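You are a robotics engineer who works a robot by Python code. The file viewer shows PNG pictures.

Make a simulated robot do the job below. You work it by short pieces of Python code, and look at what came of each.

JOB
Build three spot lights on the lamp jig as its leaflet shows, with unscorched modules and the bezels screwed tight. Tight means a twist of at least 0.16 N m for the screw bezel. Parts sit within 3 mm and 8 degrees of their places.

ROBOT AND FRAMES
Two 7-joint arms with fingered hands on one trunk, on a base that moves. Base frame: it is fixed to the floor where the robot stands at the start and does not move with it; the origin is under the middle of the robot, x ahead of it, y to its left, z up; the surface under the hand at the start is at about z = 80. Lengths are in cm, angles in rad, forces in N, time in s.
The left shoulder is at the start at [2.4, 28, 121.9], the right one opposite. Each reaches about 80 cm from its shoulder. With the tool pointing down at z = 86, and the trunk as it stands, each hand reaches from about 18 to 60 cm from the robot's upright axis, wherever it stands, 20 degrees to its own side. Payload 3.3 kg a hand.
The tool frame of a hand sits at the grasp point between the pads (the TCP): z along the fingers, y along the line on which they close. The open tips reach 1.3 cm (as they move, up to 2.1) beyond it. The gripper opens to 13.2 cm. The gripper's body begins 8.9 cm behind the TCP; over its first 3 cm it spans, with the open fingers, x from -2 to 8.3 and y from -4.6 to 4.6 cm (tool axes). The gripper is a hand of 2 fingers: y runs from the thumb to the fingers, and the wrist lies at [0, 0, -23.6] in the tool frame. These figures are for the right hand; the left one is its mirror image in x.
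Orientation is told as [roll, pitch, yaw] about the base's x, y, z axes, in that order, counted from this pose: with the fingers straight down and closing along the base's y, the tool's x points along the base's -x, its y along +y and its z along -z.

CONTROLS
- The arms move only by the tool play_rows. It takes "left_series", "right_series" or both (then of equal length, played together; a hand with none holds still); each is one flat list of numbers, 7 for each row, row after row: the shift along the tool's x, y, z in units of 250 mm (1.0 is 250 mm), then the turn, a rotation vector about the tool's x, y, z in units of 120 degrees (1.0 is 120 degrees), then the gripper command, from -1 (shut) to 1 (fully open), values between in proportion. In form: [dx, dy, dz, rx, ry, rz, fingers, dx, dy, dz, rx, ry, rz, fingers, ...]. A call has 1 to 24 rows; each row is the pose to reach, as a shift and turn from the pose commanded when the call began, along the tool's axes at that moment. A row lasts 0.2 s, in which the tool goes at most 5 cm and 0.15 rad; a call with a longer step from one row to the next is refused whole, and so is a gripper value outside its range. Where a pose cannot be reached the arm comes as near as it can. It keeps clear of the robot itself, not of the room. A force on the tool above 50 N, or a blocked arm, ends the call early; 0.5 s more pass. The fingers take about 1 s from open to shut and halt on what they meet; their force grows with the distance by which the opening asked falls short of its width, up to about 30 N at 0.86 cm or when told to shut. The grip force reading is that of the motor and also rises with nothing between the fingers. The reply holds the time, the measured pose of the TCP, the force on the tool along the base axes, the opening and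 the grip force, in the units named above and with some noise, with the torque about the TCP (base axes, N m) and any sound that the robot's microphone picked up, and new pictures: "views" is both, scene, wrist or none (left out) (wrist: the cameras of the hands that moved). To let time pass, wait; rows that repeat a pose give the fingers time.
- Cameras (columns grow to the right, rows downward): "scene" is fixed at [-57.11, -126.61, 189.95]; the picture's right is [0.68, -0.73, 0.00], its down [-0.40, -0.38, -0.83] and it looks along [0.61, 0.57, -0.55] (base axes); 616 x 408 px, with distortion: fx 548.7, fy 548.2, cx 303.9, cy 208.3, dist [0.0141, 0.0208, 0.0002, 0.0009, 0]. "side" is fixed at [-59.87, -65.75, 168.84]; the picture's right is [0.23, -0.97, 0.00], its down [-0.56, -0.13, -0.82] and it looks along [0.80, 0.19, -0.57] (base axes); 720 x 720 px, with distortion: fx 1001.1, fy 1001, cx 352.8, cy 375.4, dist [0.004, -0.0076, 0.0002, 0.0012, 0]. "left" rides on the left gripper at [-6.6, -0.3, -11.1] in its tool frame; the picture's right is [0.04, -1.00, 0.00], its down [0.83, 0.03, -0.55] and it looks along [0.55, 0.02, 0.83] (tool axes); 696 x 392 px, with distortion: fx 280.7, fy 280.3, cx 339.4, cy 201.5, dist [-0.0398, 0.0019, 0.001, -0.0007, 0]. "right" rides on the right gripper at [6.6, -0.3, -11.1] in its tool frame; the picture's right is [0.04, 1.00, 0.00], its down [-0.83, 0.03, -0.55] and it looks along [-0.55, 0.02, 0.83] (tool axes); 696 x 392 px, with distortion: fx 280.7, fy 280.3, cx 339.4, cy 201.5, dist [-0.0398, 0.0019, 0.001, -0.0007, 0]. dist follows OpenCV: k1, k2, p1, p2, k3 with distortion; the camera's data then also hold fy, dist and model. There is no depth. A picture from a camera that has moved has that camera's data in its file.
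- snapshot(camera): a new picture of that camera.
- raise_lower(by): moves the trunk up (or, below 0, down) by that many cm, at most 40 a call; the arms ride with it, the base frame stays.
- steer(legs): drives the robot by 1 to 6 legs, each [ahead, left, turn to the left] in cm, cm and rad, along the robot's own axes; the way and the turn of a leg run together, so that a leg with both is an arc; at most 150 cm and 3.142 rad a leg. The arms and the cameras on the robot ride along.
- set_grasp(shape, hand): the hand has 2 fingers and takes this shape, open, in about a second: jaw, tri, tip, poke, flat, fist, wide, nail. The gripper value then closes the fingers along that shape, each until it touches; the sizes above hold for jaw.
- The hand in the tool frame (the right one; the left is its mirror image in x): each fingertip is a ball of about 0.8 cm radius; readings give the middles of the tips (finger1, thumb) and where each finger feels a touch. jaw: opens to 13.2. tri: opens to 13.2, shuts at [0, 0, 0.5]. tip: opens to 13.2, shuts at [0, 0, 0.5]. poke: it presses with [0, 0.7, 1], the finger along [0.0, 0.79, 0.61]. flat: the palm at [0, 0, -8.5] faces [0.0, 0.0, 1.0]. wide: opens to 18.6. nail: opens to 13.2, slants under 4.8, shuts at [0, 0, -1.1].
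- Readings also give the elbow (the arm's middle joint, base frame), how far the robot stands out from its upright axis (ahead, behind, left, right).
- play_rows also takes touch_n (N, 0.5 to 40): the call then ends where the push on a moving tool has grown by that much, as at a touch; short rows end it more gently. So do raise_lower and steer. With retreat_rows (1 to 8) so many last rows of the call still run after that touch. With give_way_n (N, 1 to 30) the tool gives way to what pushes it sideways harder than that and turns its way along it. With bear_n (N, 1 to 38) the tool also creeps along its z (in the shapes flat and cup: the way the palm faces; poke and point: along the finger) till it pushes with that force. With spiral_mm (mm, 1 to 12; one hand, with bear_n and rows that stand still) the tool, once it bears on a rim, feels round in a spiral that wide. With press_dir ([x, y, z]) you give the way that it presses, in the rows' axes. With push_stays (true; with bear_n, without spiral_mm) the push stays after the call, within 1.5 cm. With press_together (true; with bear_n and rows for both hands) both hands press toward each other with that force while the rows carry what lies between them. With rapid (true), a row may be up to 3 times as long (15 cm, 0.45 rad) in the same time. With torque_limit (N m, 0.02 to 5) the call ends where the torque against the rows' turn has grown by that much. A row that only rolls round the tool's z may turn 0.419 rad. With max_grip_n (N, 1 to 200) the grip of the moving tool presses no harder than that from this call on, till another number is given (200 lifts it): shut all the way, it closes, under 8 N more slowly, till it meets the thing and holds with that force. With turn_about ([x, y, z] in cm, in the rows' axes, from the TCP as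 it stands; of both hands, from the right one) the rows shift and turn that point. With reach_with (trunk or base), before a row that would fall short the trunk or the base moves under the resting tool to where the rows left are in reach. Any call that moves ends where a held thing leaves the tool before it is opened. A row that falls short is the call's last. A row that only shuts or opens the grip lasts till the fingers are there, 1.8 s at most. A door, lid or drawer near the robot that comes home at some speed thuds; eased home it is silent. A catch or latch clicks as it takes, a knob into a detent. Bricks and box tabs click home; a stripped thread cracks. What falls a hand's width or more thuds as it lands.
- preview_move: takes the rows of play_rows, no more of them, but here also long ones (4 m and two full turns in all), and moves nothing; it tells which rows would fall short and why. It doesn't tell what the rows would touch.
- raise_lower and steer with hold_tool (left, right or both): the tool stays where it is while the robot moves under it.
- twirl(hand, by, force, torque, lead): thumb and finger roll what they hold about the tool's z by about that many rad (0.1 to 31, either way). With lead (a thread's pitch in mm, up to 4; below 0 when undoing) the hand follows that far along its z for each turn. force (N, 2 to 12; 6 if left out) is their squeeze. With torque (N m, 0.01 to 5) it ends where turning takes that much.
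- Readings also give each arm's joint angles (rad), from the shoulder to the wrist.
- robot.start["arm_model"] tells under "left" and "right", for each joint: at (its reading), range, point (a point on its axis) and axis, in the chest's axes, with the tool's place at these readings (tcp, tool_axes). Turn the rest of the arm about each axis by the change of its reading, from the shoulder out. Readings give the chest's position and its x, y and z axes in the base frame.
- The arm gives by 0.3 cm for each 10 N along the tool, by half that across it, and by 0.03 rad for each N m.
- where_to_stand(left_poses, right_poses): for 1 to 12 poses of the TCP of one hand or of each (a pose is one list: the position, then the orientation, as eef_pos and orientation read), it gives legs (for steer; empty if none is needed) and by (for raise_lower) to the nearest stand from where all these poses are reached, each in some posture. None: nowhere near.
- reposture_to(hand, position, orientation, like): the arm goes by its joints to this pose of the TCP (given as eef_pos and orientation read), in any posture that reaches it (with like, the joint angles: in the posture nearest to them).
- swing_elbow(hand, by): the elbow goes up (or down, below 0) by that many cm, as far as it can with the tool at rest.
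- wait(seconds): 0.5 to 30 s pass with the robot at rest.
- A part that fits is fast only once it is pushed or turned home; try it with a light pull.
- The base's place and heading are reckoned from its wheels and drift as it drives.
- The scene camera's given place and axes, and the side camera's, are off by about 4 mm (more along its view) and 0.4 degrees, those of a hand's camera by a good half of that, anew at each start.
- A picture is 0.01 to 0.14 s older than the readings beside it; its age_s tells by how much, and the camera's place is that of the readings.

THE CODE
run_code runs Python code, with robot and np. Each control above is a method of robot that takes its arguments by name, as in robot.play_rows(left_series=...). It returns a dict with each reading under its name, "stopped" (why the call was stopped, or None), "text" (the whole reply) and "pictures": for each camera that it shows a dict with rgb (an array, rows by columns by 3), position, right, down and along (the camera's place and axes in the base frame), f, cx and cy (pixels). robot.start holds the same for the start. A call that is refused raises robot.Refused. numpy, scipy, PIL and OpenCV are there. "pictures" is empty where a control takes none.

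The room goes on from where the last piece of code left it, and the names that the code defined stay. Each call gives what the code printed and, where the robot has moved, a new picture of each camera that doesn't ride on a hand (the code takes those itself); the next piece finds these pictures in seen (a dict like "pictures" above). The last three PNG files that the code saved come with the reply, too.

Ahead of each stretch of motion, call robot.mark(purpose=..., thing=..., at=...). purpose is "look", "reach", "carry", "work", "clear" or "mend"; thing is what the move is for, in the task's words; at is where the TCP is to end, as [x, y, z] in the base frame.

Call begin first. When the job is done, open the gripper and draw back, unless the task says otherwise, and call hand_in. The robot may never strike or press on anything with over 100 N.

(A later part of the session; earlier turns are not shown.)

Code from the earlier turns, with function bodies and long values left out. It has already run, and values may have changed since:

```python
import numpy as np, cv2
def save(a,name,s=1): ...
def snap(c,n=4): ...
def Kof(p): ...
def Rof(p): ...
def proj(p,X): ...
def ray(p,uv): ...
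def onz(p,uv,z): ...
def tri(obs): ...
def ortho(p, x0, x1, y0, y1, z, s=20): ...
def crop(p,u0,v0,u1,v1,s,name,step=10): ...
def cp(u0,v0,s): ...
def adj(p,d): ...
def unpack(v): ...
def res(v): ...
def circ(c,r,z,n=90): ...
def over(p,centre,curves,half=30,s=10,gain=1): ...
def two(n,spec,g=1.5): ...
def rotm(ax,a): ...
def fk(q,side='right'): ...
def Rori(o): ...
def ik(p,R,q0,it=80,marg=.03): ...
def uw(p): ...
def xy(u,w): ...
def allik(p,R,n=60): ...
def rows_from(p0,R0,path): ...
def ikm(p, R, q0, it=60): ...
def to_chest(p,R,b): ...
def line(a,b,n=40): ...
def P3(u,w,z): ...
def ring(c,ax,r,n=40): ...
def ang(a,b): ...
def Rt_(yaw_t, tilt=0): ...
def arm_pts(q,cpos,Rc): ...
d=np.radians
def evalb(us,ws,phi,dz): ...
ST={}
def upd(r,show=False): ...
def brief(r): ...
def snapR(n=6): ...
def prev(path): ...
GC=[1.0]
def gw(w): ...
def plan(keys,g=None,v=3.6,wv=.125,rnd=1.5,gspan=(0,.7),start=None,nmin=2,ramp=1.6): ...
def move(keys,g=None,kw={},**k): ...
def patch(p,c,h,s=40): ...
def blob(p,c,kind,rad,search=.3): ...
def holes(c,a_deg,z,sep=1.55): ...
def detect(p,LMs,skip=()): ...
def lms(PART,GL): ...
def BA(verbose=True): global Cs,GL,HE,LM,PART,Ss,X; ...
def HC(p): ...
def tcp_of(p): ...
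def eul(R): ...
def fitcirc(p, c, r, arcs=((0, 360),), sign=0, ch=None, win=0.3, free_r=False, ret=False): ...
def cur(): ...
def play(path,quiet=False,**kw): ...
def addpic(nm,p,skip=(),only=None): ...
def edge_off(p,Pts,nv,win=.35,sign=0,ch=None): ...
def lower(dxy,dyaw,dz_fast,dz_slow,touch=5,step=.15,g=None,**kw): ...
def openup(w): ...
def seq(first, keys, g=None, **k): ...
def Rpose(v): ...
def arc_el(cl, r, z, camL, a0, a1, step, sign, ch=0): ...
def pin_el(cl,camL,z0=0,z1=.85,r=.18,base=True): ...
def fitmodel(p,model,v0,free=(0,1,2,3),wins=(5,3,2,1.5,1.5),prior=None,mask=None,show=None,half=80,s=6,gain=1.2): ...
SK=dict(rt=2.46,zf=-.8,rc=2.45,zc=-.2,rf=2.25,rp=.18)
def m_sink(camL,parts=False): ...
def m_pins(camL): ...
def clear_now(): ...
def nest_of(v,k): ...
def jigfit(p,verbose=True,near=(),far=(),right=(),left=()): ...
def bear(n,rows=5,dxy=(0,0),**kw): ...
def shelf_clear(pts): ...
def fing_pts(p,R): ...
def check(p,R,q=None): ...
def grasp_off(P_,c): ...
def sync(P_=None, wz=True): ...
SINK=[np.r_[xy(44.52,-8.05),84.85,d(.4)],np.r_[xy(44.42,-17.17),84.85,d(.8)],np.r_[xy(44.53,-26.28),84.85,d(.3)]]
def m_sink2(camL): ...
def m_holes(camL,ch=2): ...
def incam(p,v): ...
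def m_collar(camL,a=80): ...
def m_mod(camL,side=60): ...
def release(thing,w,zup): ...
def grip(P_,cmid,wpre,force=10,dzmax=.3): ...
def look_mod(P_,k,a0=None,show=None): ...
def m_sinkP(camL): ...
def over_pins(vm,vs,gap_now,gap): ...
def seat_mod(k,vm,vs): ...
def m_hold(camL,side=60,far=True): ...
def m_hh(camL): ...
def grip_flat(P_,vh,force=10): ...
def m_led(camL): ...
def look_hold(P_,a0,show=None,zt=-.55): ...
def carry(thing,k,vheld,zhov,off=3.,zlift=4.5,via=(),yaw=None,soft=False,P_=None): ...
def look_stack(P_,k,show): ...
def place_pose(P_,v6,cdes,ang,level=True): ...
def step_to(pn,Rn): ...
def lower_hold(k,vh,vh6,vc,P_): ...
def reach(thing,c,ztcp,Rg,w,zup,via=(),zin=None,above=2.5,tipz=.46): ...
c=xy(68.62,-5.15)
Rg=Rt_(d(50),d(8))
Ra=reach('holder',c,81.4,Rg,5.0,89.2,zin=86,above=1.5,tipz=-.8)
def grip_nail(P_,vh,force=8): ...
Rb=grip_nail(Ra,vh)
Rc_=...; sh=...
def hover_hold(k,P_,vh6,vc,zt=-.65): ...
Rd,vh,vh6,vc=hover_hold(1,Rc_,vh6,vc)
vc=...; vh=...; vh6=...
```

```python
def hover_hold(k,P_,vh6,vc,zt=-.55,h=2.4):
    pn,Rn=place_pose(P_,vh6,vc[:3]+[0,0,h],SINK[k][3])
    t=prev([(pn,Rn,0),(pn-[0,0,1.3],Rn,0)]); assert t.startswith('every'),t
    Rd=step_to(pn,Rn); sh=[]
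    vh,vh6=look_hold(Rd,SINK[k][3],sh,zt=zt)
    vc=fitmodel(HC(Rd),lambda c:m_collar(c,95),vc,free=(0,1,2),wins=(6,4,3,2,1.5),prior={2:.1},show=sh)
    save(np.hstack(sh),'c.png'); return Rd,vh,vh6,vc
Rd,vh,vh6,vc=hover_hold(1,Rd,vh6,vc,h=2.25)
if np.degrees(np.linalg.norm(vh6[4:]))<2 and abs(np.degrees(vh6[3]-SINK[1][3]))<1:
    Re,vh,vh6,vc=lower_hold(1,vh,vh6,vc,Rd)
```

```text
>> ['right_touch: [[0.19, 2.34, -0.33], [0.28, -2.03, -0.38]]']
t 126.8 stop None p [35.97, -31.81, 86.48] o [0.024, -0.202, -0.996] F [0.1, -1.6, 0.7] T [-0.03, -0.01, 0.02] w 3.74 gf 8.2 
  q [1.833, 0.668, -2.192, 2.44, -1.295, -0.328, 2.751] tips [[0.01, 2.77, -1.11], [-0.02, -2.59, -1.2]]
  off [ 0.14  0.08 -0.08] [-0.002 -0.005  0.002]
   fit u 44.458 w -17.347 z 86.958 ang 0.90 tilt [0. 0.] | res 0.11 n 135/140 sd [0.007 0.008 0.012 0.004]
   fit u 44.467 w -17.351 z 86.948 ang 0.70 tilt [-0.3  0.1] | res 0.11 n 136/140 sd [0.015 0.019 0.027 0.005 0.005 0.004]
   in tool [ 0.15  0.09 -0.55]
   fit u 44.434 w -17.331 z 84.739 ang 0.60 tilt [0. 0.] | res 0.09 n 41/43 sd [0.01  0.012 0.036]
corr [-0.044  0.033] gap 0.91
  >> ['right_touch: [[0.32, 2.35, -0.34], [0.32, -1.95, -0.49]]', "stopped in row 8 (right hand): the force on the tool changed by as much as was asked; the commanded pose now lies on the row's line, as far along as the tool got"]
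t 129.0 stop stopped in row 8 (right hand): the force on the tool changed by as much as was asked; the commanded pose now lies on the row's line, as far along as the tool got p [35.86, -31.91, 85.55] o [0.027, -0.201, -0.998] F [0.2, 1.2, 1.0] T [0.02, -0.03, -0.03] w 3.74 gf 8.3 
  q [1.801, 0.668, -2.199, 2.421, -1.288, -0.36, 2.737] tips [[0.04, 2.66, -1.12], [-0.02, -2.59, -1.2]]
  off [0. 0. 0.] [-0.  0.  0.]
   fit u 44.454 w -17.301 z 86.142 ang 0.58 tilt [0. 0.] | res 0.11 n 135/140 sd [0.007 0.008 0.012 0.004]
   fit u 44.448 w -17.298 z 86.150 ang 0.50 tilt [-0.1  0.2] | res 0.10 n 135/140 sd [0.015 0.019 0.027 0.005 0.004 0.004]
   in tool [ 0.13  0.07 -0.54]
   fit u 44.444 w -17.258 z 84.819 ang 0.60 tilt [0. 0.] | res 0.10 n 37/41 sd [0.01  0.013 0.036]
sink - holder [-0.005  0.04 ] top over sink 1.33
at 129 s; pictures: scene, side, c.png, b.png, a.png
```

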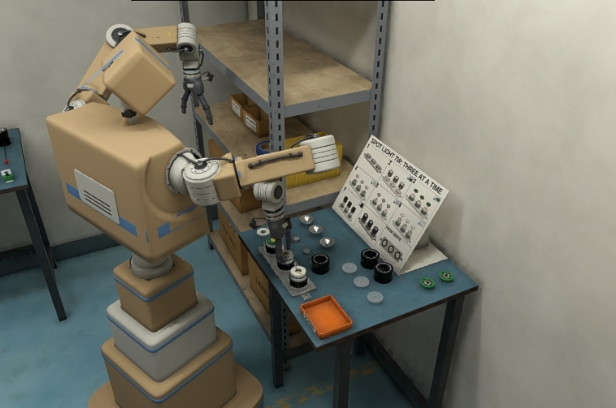

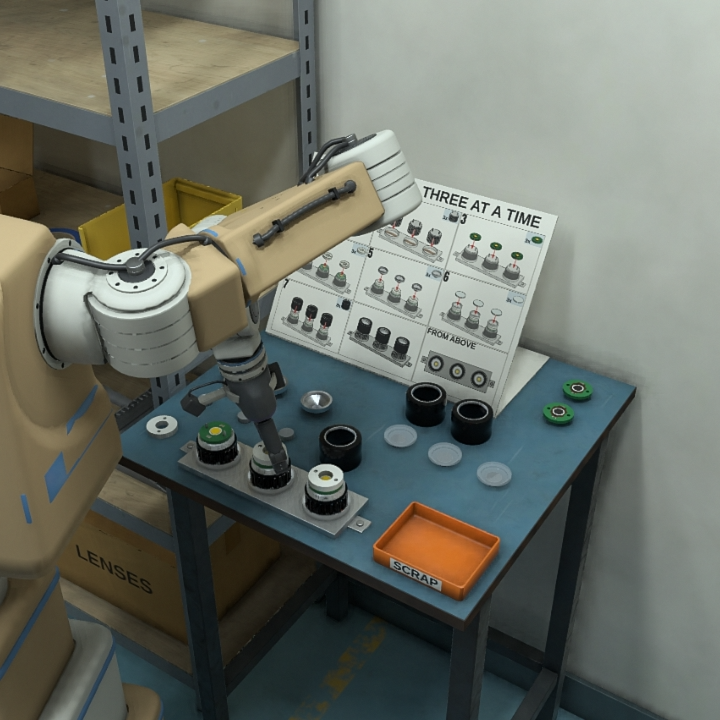

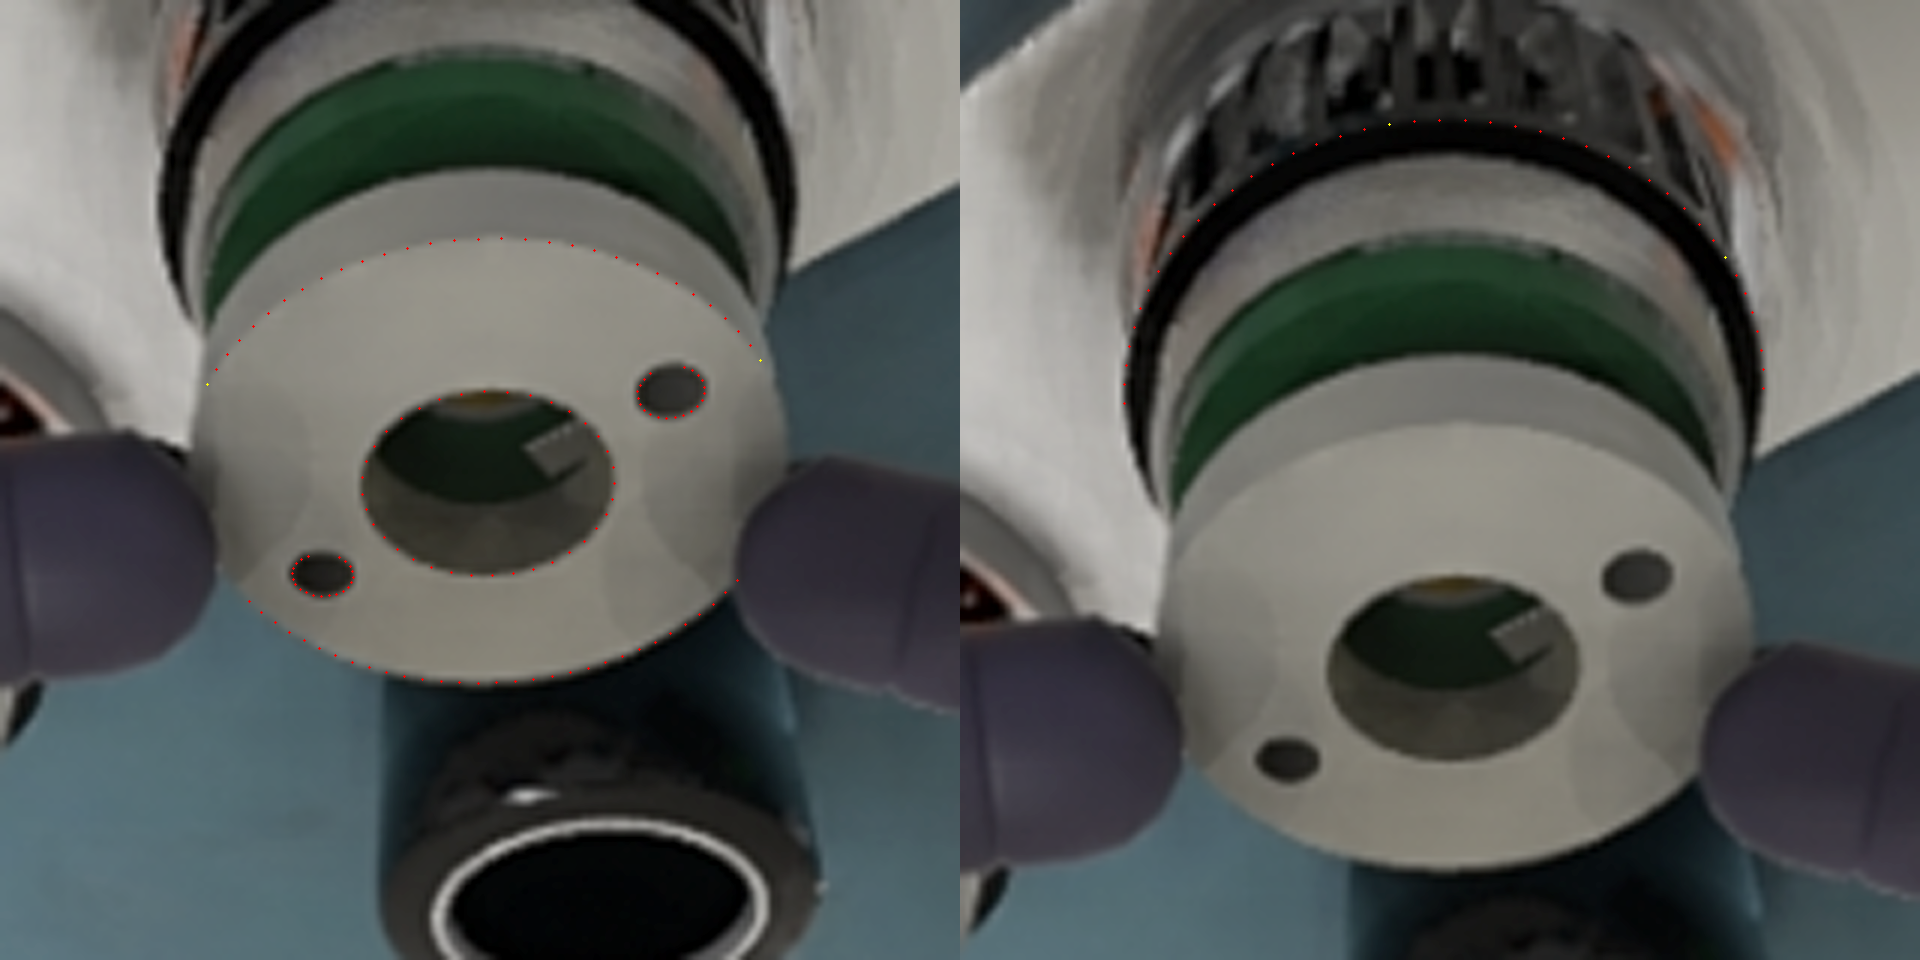

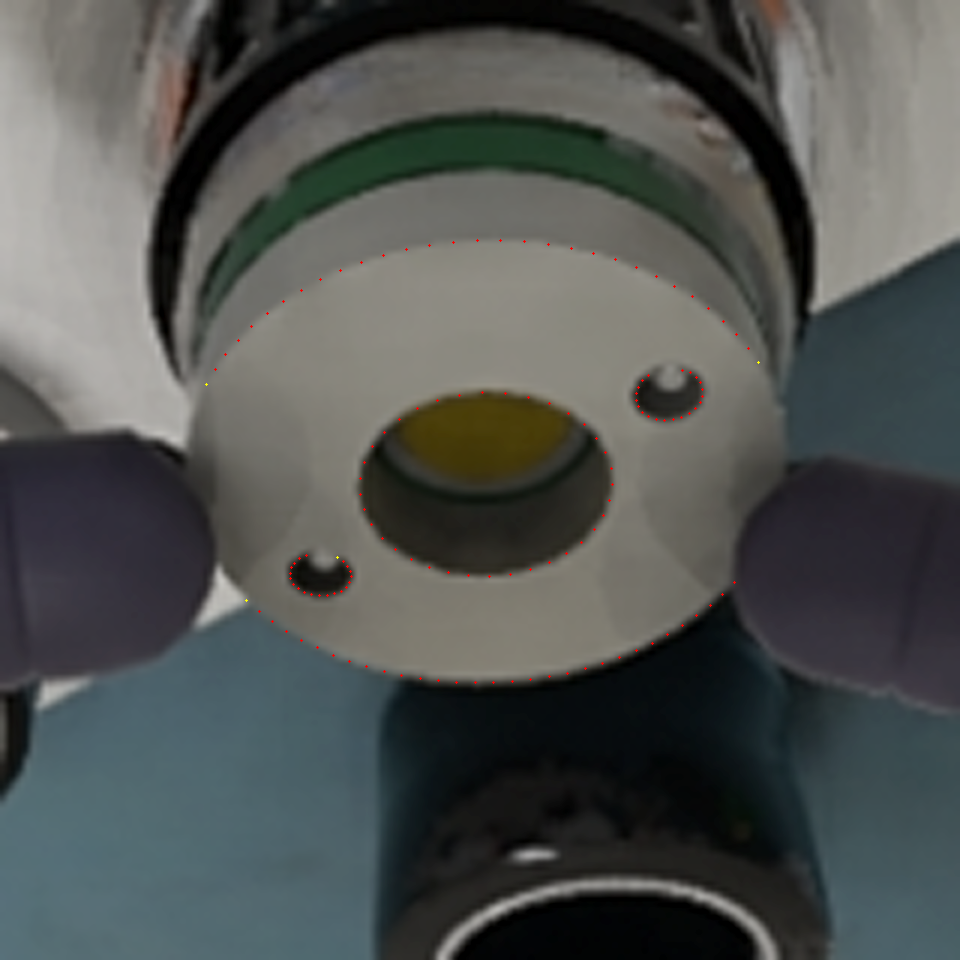

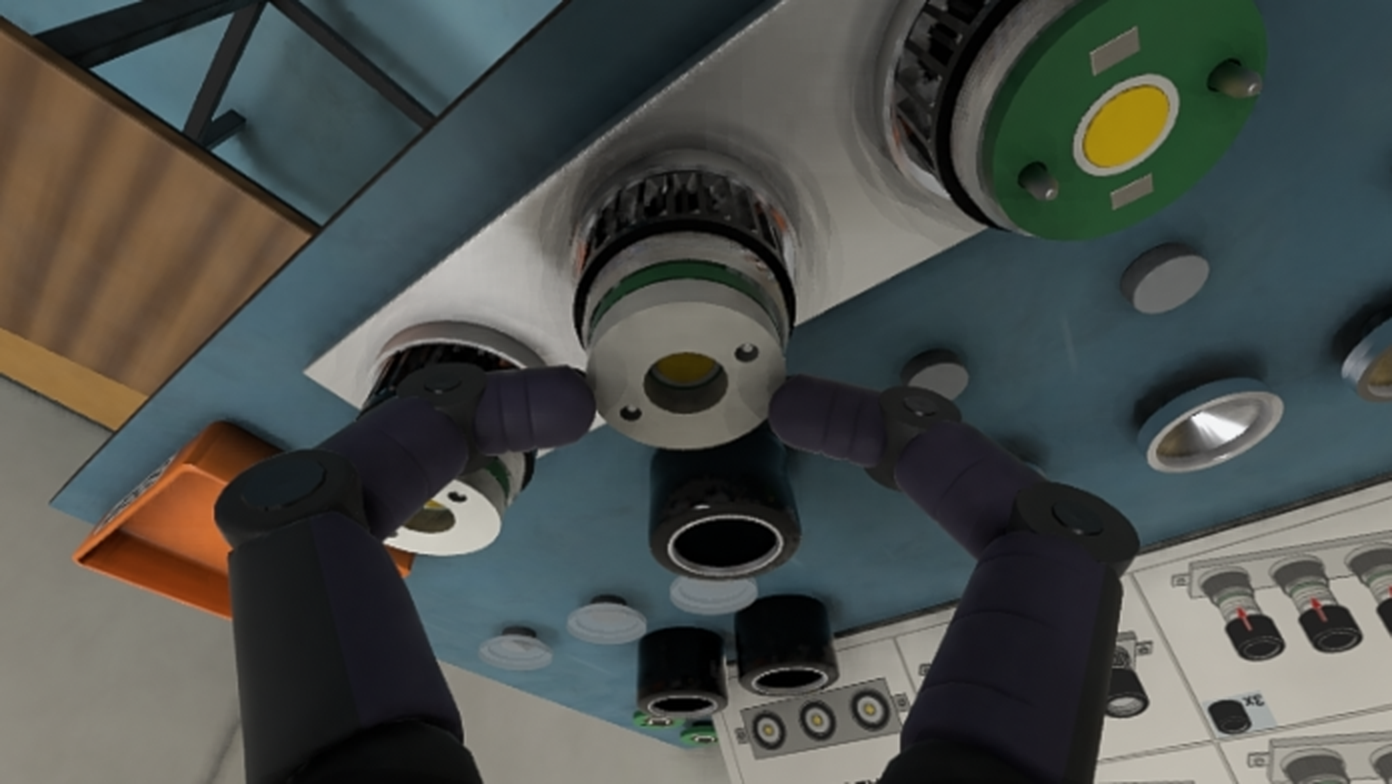

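```python
release('holder',5.8,88.8)
c=xy(45.42,3.33); Rg=Rt_(d(-35),d(0)); print(check(np.r_[c,80.2],Rg))
Ra=reach('holder',c,81.2,Rg,5.0,89.2,zin=88.5,above=1.5,tipz=-.5); sh=[]
vh=fitmodel(HC(Ra),m_hold,np.r_[c,80.8,d(-63.2)],wins=(7,5,3,2,1.5),show=sh); save(Ra['rgb'],'a.png',2)
print(grasp_off(Ra,vh[:3])+[0,0,.46])
```

```text
>> ['right_mean force: [0.07, 0.22, 0.37]']
t 130.3 stop None p [35.89, -31.87, 85.53] o [0.025, -0.199, -0.996] F [-0.7, 0.2, -1.0] T [-0.02, -0.02, 0.0] w 5.72 gf 0.0 
  q [1.801, 0.665, -2.197, 2.417, -1.288, -0.356, 2.737] tips [[-0.07, 3.69, -0.38], [0.03, -3.75, -0.51]]
  off [ 0.03  0.04 -0.02] [-0.002  0.002  0.002]
{'m': 0.36, 'arm': 4.2, 'fing': 2.6, 'j7': 2.45}
t 133.6 stop None p [43.8, -12.37, 81.39] o [0.002, 0.0, -0.959] F [0.0, 0.1, 0.0] T [0.0, 0.0, -0.01] w 5.01 gf 0.1 
  q [1.653, 0.136, -2.098, 1.651, -1.049, 0.016, 2.512] tips [[-0.1, 3.14, -0.89], [-0.04, -3.35, -1.01]]
  off [-0.    0.1   0.19] [0.002 0.    0.002]
clear 5.0
   fit u 45.487 w 3.264 z 80.666 ang -63.00 tilt [0. 0.] | res 0.10 n 139/140 sd [0.006 0.007 0.014 0.004]
[-0.34437409 -0.1929849   0.69267137]
at 134 s; pictures: scene, side, a.png
```

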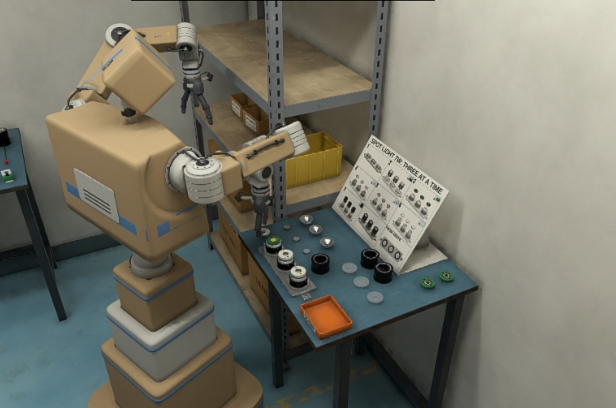

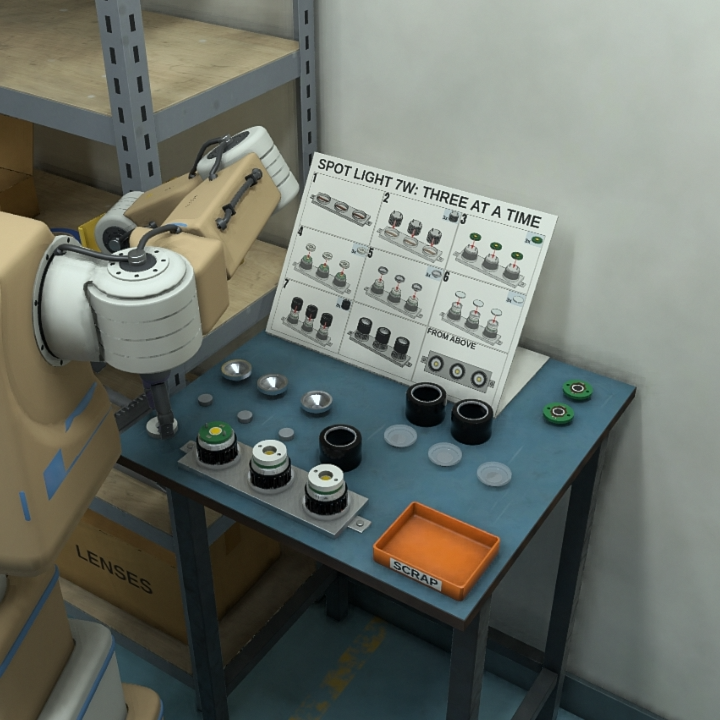

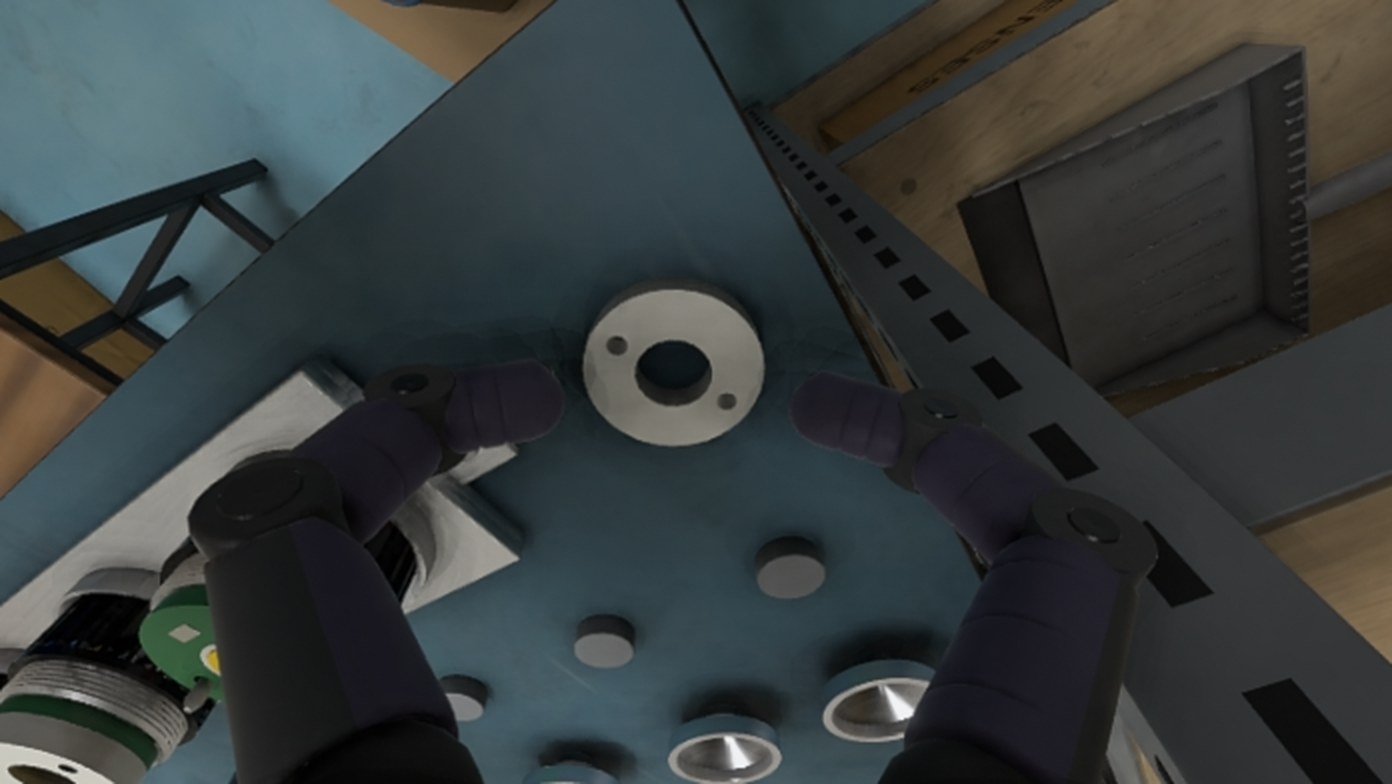

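```python
tp,tR=tcp_of(Ra); cur_t=tR.T@(vh[:3]-tp); dl=tR@(cur_t-np.array([.08,-.03,-.66])); p0,Rg=cur()
r=play(plan([(p0+dl*[.9,.9,.4],Rg),(p0+dl,Rg)],v=.9,rnd=.2))
Ra2=snapR(); vh,vh6=look_hold(Ra2,vh[3],zt=-.66); tp,tR=tcp_of(Ra2); cur_t=tR.T@(vh[:3]-tp); print(cur_t)
p0,Rg=cur(); rows=[]
if abs(cur_t[2]+.66)>.08: p0=p0-[0,0,cur_t[2]+.66]; rows=[(p0,Rg,GC[0])]
r=play(rows+[(p0,Rg,-1)],max_grip_n=8); Rb=snapR(); sync(Rb); sh=[]
vh,vh6=look_hold(Rb,vh[3],sh,zt=-.62); save(sh[0],'c.png')
if 3.5<ST['right_grip_width']<4.3:
    Rc_=carry('holder',0,vh,87.8,zlift=7,soft=True,P_=Rb); sh=[]
    vh,vh6=look_hold(Rc_,SINK[0][3],sh,zt=-.55); vc,vl=look_stack(Rc_,0,sh)
    save(np.hstack(sh),'b.png'); save(Rc_['rgb'],'a.png',2)
```

```text
t 134.7 stop None p [43.74, -12.86, 80.18] o [0.002, 0.0, -0.959] F [0.5, 0.2, 0.2] T [0.0, -0.03, -0.01] w 5.01 gf 0.0 
  q [1.618, 0.143, -2.115, 1.632, -1.03, -0.009, 2.489] tips [[-0.1, 3.14, -0.89], [-0.04, -3.35, -1.01]]
  off [-0.18  0.05  0.33] [0.002 0.    0.002]
   fit u 45.564 w 3.176 z 80.716 ang -63.20 tilt [0. 0.] | res 0.11 n 137/140 sd [0.005 0.006 0.011 0.004]
   fit u 45.558 w 3.181 z 80.729 ang -63.32 tilt [-0.   0.2] | res 0.12 n 137/140 sd [0.01  0.012 0.027 0.005 0.005 0.005]
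   in tool [ 0.12  0.1  -0.73]
[ 0.11322901  0.10231493 -0.71717224]
  >> ['right_mean force: [0.14, 0.18, 0.42]', 'right_touch: [[0.09, 2.27, -0.75], [0.1, -2.11, -0.56]]']
t 135.9 stop None p [43.74, -12.85, 80.23] o [0.002, 0.0, -0.959] F [-0.1, 0.3, 2.0] T [0.0, -0.02, 0.0] w 3.89 gf 5.2 
  q [1.62, 0.143, -2.114, 1.632, -1.03, -0.009, 2.489] tips [[0.0, 2.73, -1.08], [-0.03, -2.74, -1.11]]
  off [-0.18  0.06  0.38] [0.002 0.    0.002]
   fit u 45.517 w 3.070 z 80.728 ang -63.73 tilt [0. 0.] | res 0.10 n 138/140 sd [0.005 0.006 0.011 0.004]
   fit u 45.503 w 3.079 z 80.757 ang -63.85 tilt [0.  0.4] | res 0.10 n 136/140 sd [0.009 0.012 0.026 0.005 0.005 0.005]
   in tool [ 0.14  0.02 -0.74]
  >> ['right_touch: [[0.28, 2.37, -0.33], [0.25, -1.98, -0.35]]']
t 139.6 stop None p [42.34, -22.41, 87.09] o [0.004, 0.001, 0.153] F [0.4, 0.1, 0.0] T [0.0, -0.03, 0.0] w 3.7 gf 7.8 
  q [1.902, 0.471, -2.203, 2.021, -1.014, 0.047, 1.37] tips [[0.07, 2.71, -1.02], [0.04, -2.57, -1.05]]
  off [ 0.21 -0.03 -0.  ] [ 0.004  0.001 -0.005]
   fit u 47.311 w -6.369 z 87.249 ang 2.42 tilt [0. 0.] | res 0.41 n 83/140 sd [0.011 0.004 0.019 0.004]
   fit u 47.127 w -6.483 z 87.622 ang 0.22 tilt [-4.3  2.7] | res 0.19 n 132/140 sd [0.018 0.005 0.032 0.005 0.004 0.006]
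   in tool [ 0.16  0.08 -0.59]
   fit u 44.331 w -8.042 z 84.730 ang 0.40 tilt [0. 0.] | res 0.47 n 21/51 sd [0.006 0.007 0.039]
   fit u 44.458 w -7.906 z 84.608 ang 0.40 tilt [0. 0.] | res 0.10 n 54/63 sd [0.006 0.004 0.027]
at 140 s; pictures: scene, side, c.png, b.png, a.png
```

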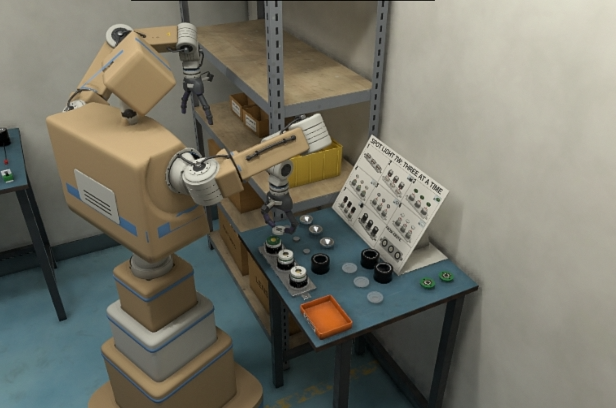

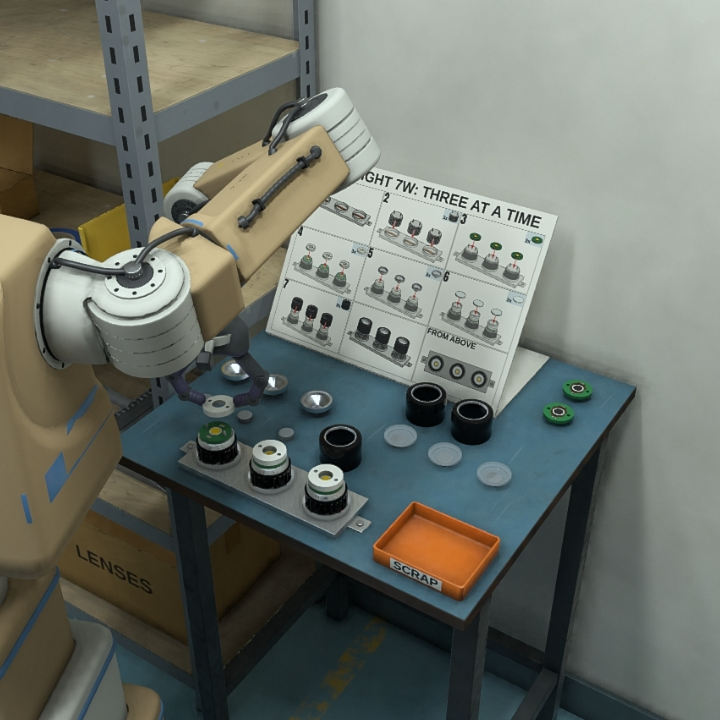

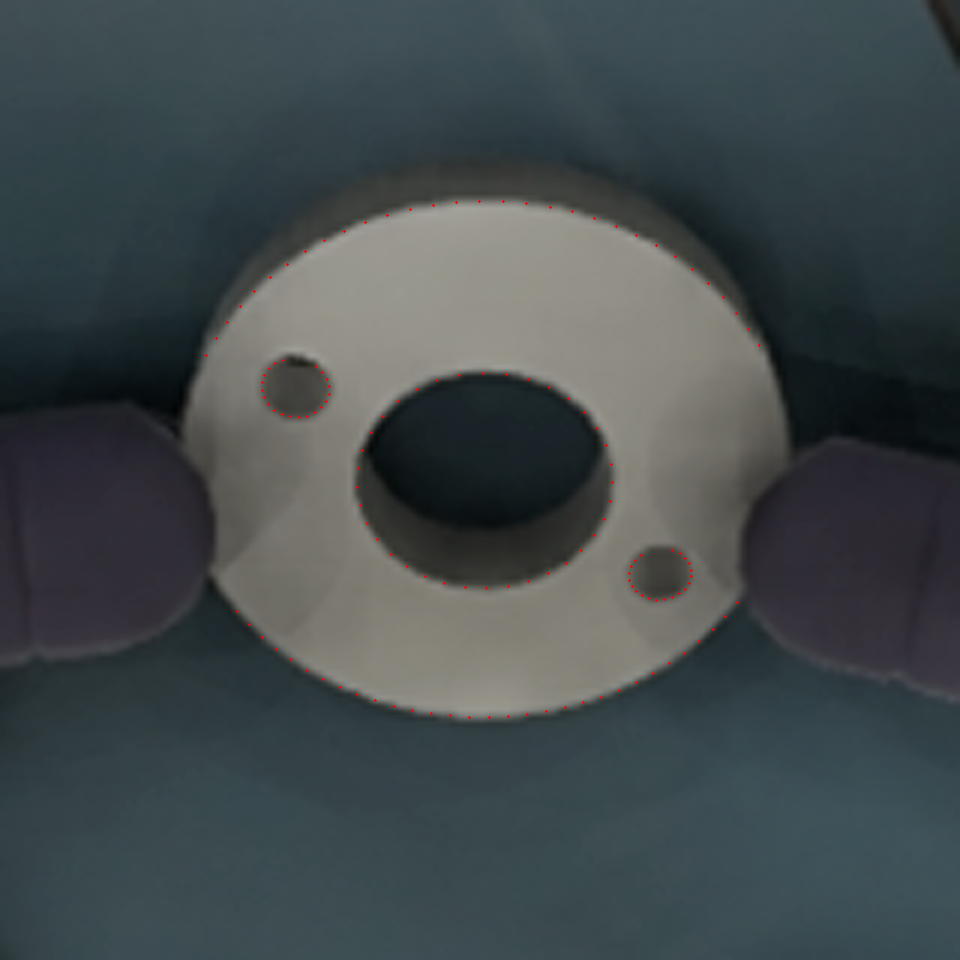

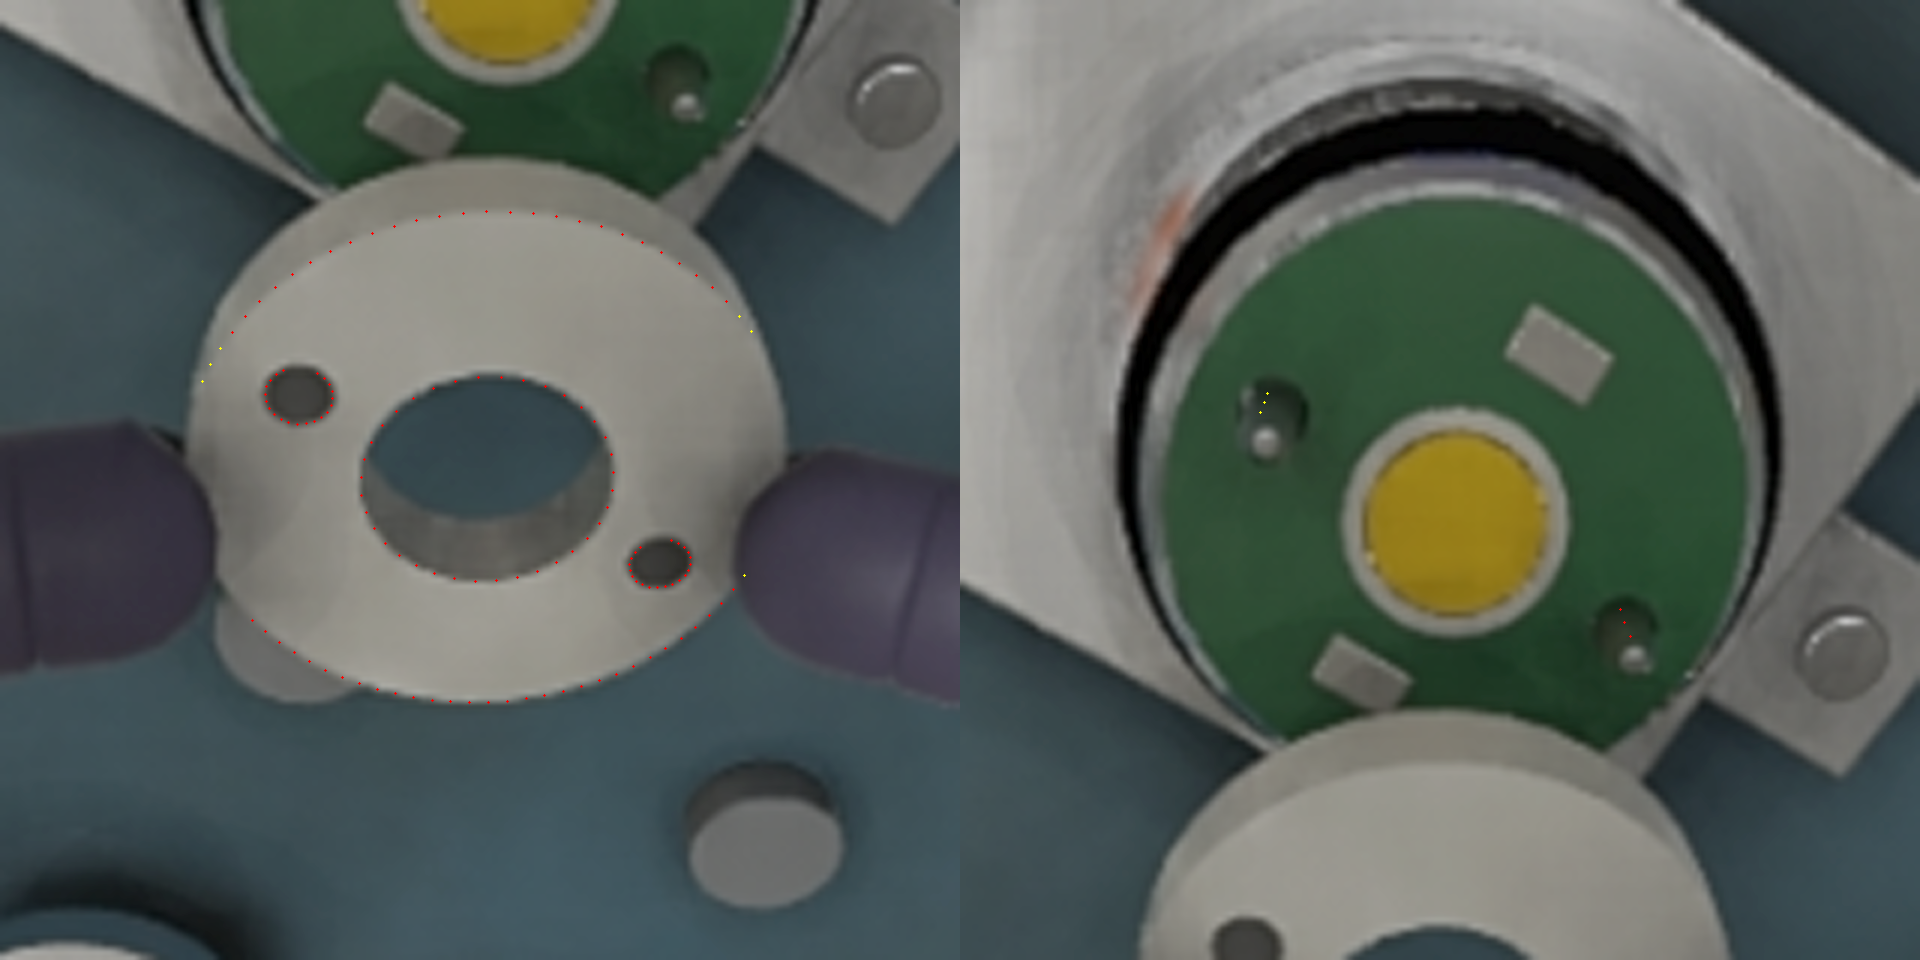

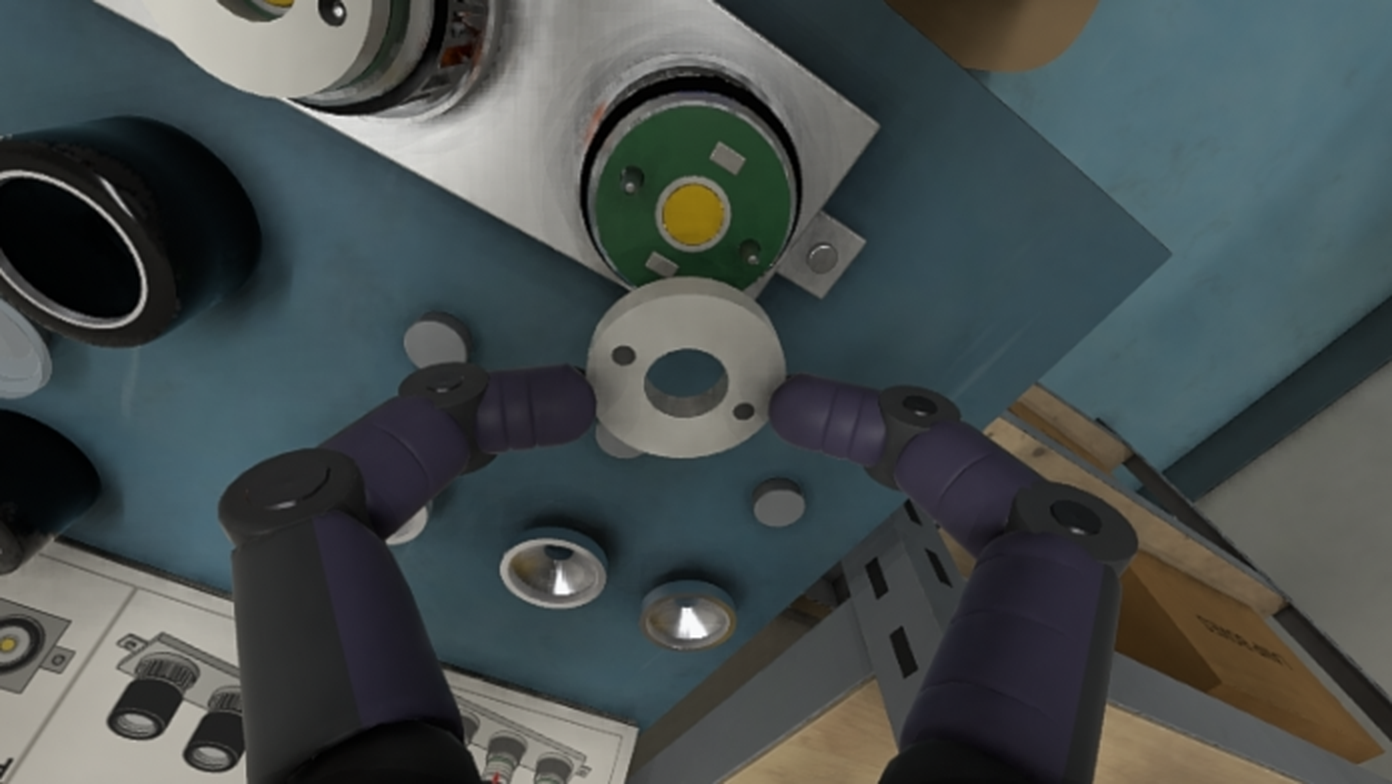

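```python
def m_collar2(camL,a=85): return arc_el((0,0),2.745,SK['zf'],camL,a,360-a,4,1)+arc_el((0,0),2.42,SK['zf'],camL,115,245,5,-1)
vc=fitmodel(HC(Rc_),m_collar,vl+[.03,0,.15,0,0,0],free=(0,1,2),wins=(2,1.5,1.5),prior={2:.1})
assert np.linalg.norm((vc-vl)[:2])<.1
def hover_hold(k,P_,vh6,vc,zt=-.55,h=2.4):
    pn,Rn=place_pose(P_,vh6,vc[:3]+[0,0,h],SINK[k][3])
    t=prev([(pn,Rn,0),(pn-[0,0,1.3],Rn,0)]); assert t.startswith('every'),t
    Rd=step_to(pn,Rn); sh=[]
    vh,vh6=look_hold(Rd,SINK[k][3],sh,zt=zt)
    v_=fitmodel(HC(Rd),m_collar2,vc,free=(0,1,2),wins=(6,4,3,2),prior={2:.1})
    vc=fitmodel(HC(Rd),lambda c:m_collar(c,95),v_,free=(0,1,2),wins=(2,1.5,1.5),prior={2:.1},show=sh)
    save(np.hstack(sh),'c.png'); return Rd,vh,vh6,vc
Rd,vh,vh6,vc=hover_hold(0,Rc_,vh6,vc)
if np.degrees(np.linalg.norm(vh6[4:]))<2 and abs(np.degrees(vh6[3]-SINK[0][3]))<1:
    Re,vh,vh6,vc=lower_hold(0,vh,vh6,vc,Rd)
```

```text
fit u 44.478 w -7.909 z 84.734 ang 0.40 tilt [0. 0.] | res 0.10 n 48/51 sd [0.004 0.004 0.026]
  >> ['right_touch: [[0.39, 2.31, -0.3], [0.24, -2.03, -0.37]]']
t 141.4 stop None p [39.19, -22.87, 86.52] o [0.046, -0.077, 0.161] F [0.2, 0.0, -0.3] T [0.01, 0.02, 0.0] w 3.7 gf 8.2 
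  q [1.854, 0.583, -2.157, 2.231, -1.033, -0.159, 1.442] tips [[0.07, 2.71, -1.02], [0.04, -2.57, -1.05]]
  off [-0.01 -0.1  -0.1 ] [0.003 0.001 0.002]
   fit u 44.562 w -7.904 z 86.863 ang 0.67 tilt [0. 0.] | res 0.20 n 129/140 sd [0.009 0.004 0.013 0.004]
   fit u 44.489 w -7.960 z 86.996 ang 0.42 tilt [-0.5  1.7] | res 0.11 n 134/140 sd [0.02  0.006 0.03  0.005 0.004 0.005]
   in tool [ 0.16  0.08 -0.56]
   fit u 44.535 w -7.972 z 84.695 ang 0.40 tilt [0. 0.] | res 0.34 n 55/75 sd [0.01  0.005 0.03 ]
   fit u 44.551 w -7.961 z 84.719 ang 0.40 tilt [0. 0.] | res 0.10 n 39/43 sd [0.012 0.006 0.038]
corr [ 0.032 -0.032] gap 0.91
  >> ['right_touch: [[0.45, 2.31, -0.23], [0.32, -2.19, -0.43]]', "stopped in row 10 (right hand): the force on the tool changed by as much as was asked; the commanded pose now lies on the row's line, as far along as the tool got"]
t 143.9 stop stopped in row 10 (right hand): the force on the tool changed by as much as was asked; the commanded pose now lies on the row's line, as far along as the tool got p [39.33, -22.91, 85.6] o [0.046, -0.076, 0.161] F [0.4, 0.4, -0.4] T [0.02, 0.03, -0.01] w 3.7 gf 7.6 
  q [1.826, 0.579, -2.162, 2.213, -1.025, -0.182, 1.424] tips [[-0.07, 2.73, -1.16], [0.04, -2.57, -1.05]]
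  off [0. 0. 0.] [0. 0. 0.]
   fit u 44.498 w -7.923 z 86.126 ang 0.89 tilt [0. 0.] | res 0.20 n 132/140 sd [0.009 0.004 0.013 0.004]
   fit u 44.437 w -7.969 z 86.238 ang 0.50 tilt [-0.4  1.3] | res 0.11 n 136/140 sd [0.02  0.006 0.03  0.005 0.004 0.005]
   in tool [ 0.16  0.06 -0.59]
   fit u 44.466 w -7.967 z 84.833 ang 0.40 tilt [0. 0.] | res 0.09 n 38/41 sd [0.013 0.006 0.038]
sink - holder [0.029 0.002] top over sink 1.4
at 144 s; pictures: scene, side, c.png, b.png, a.png
```

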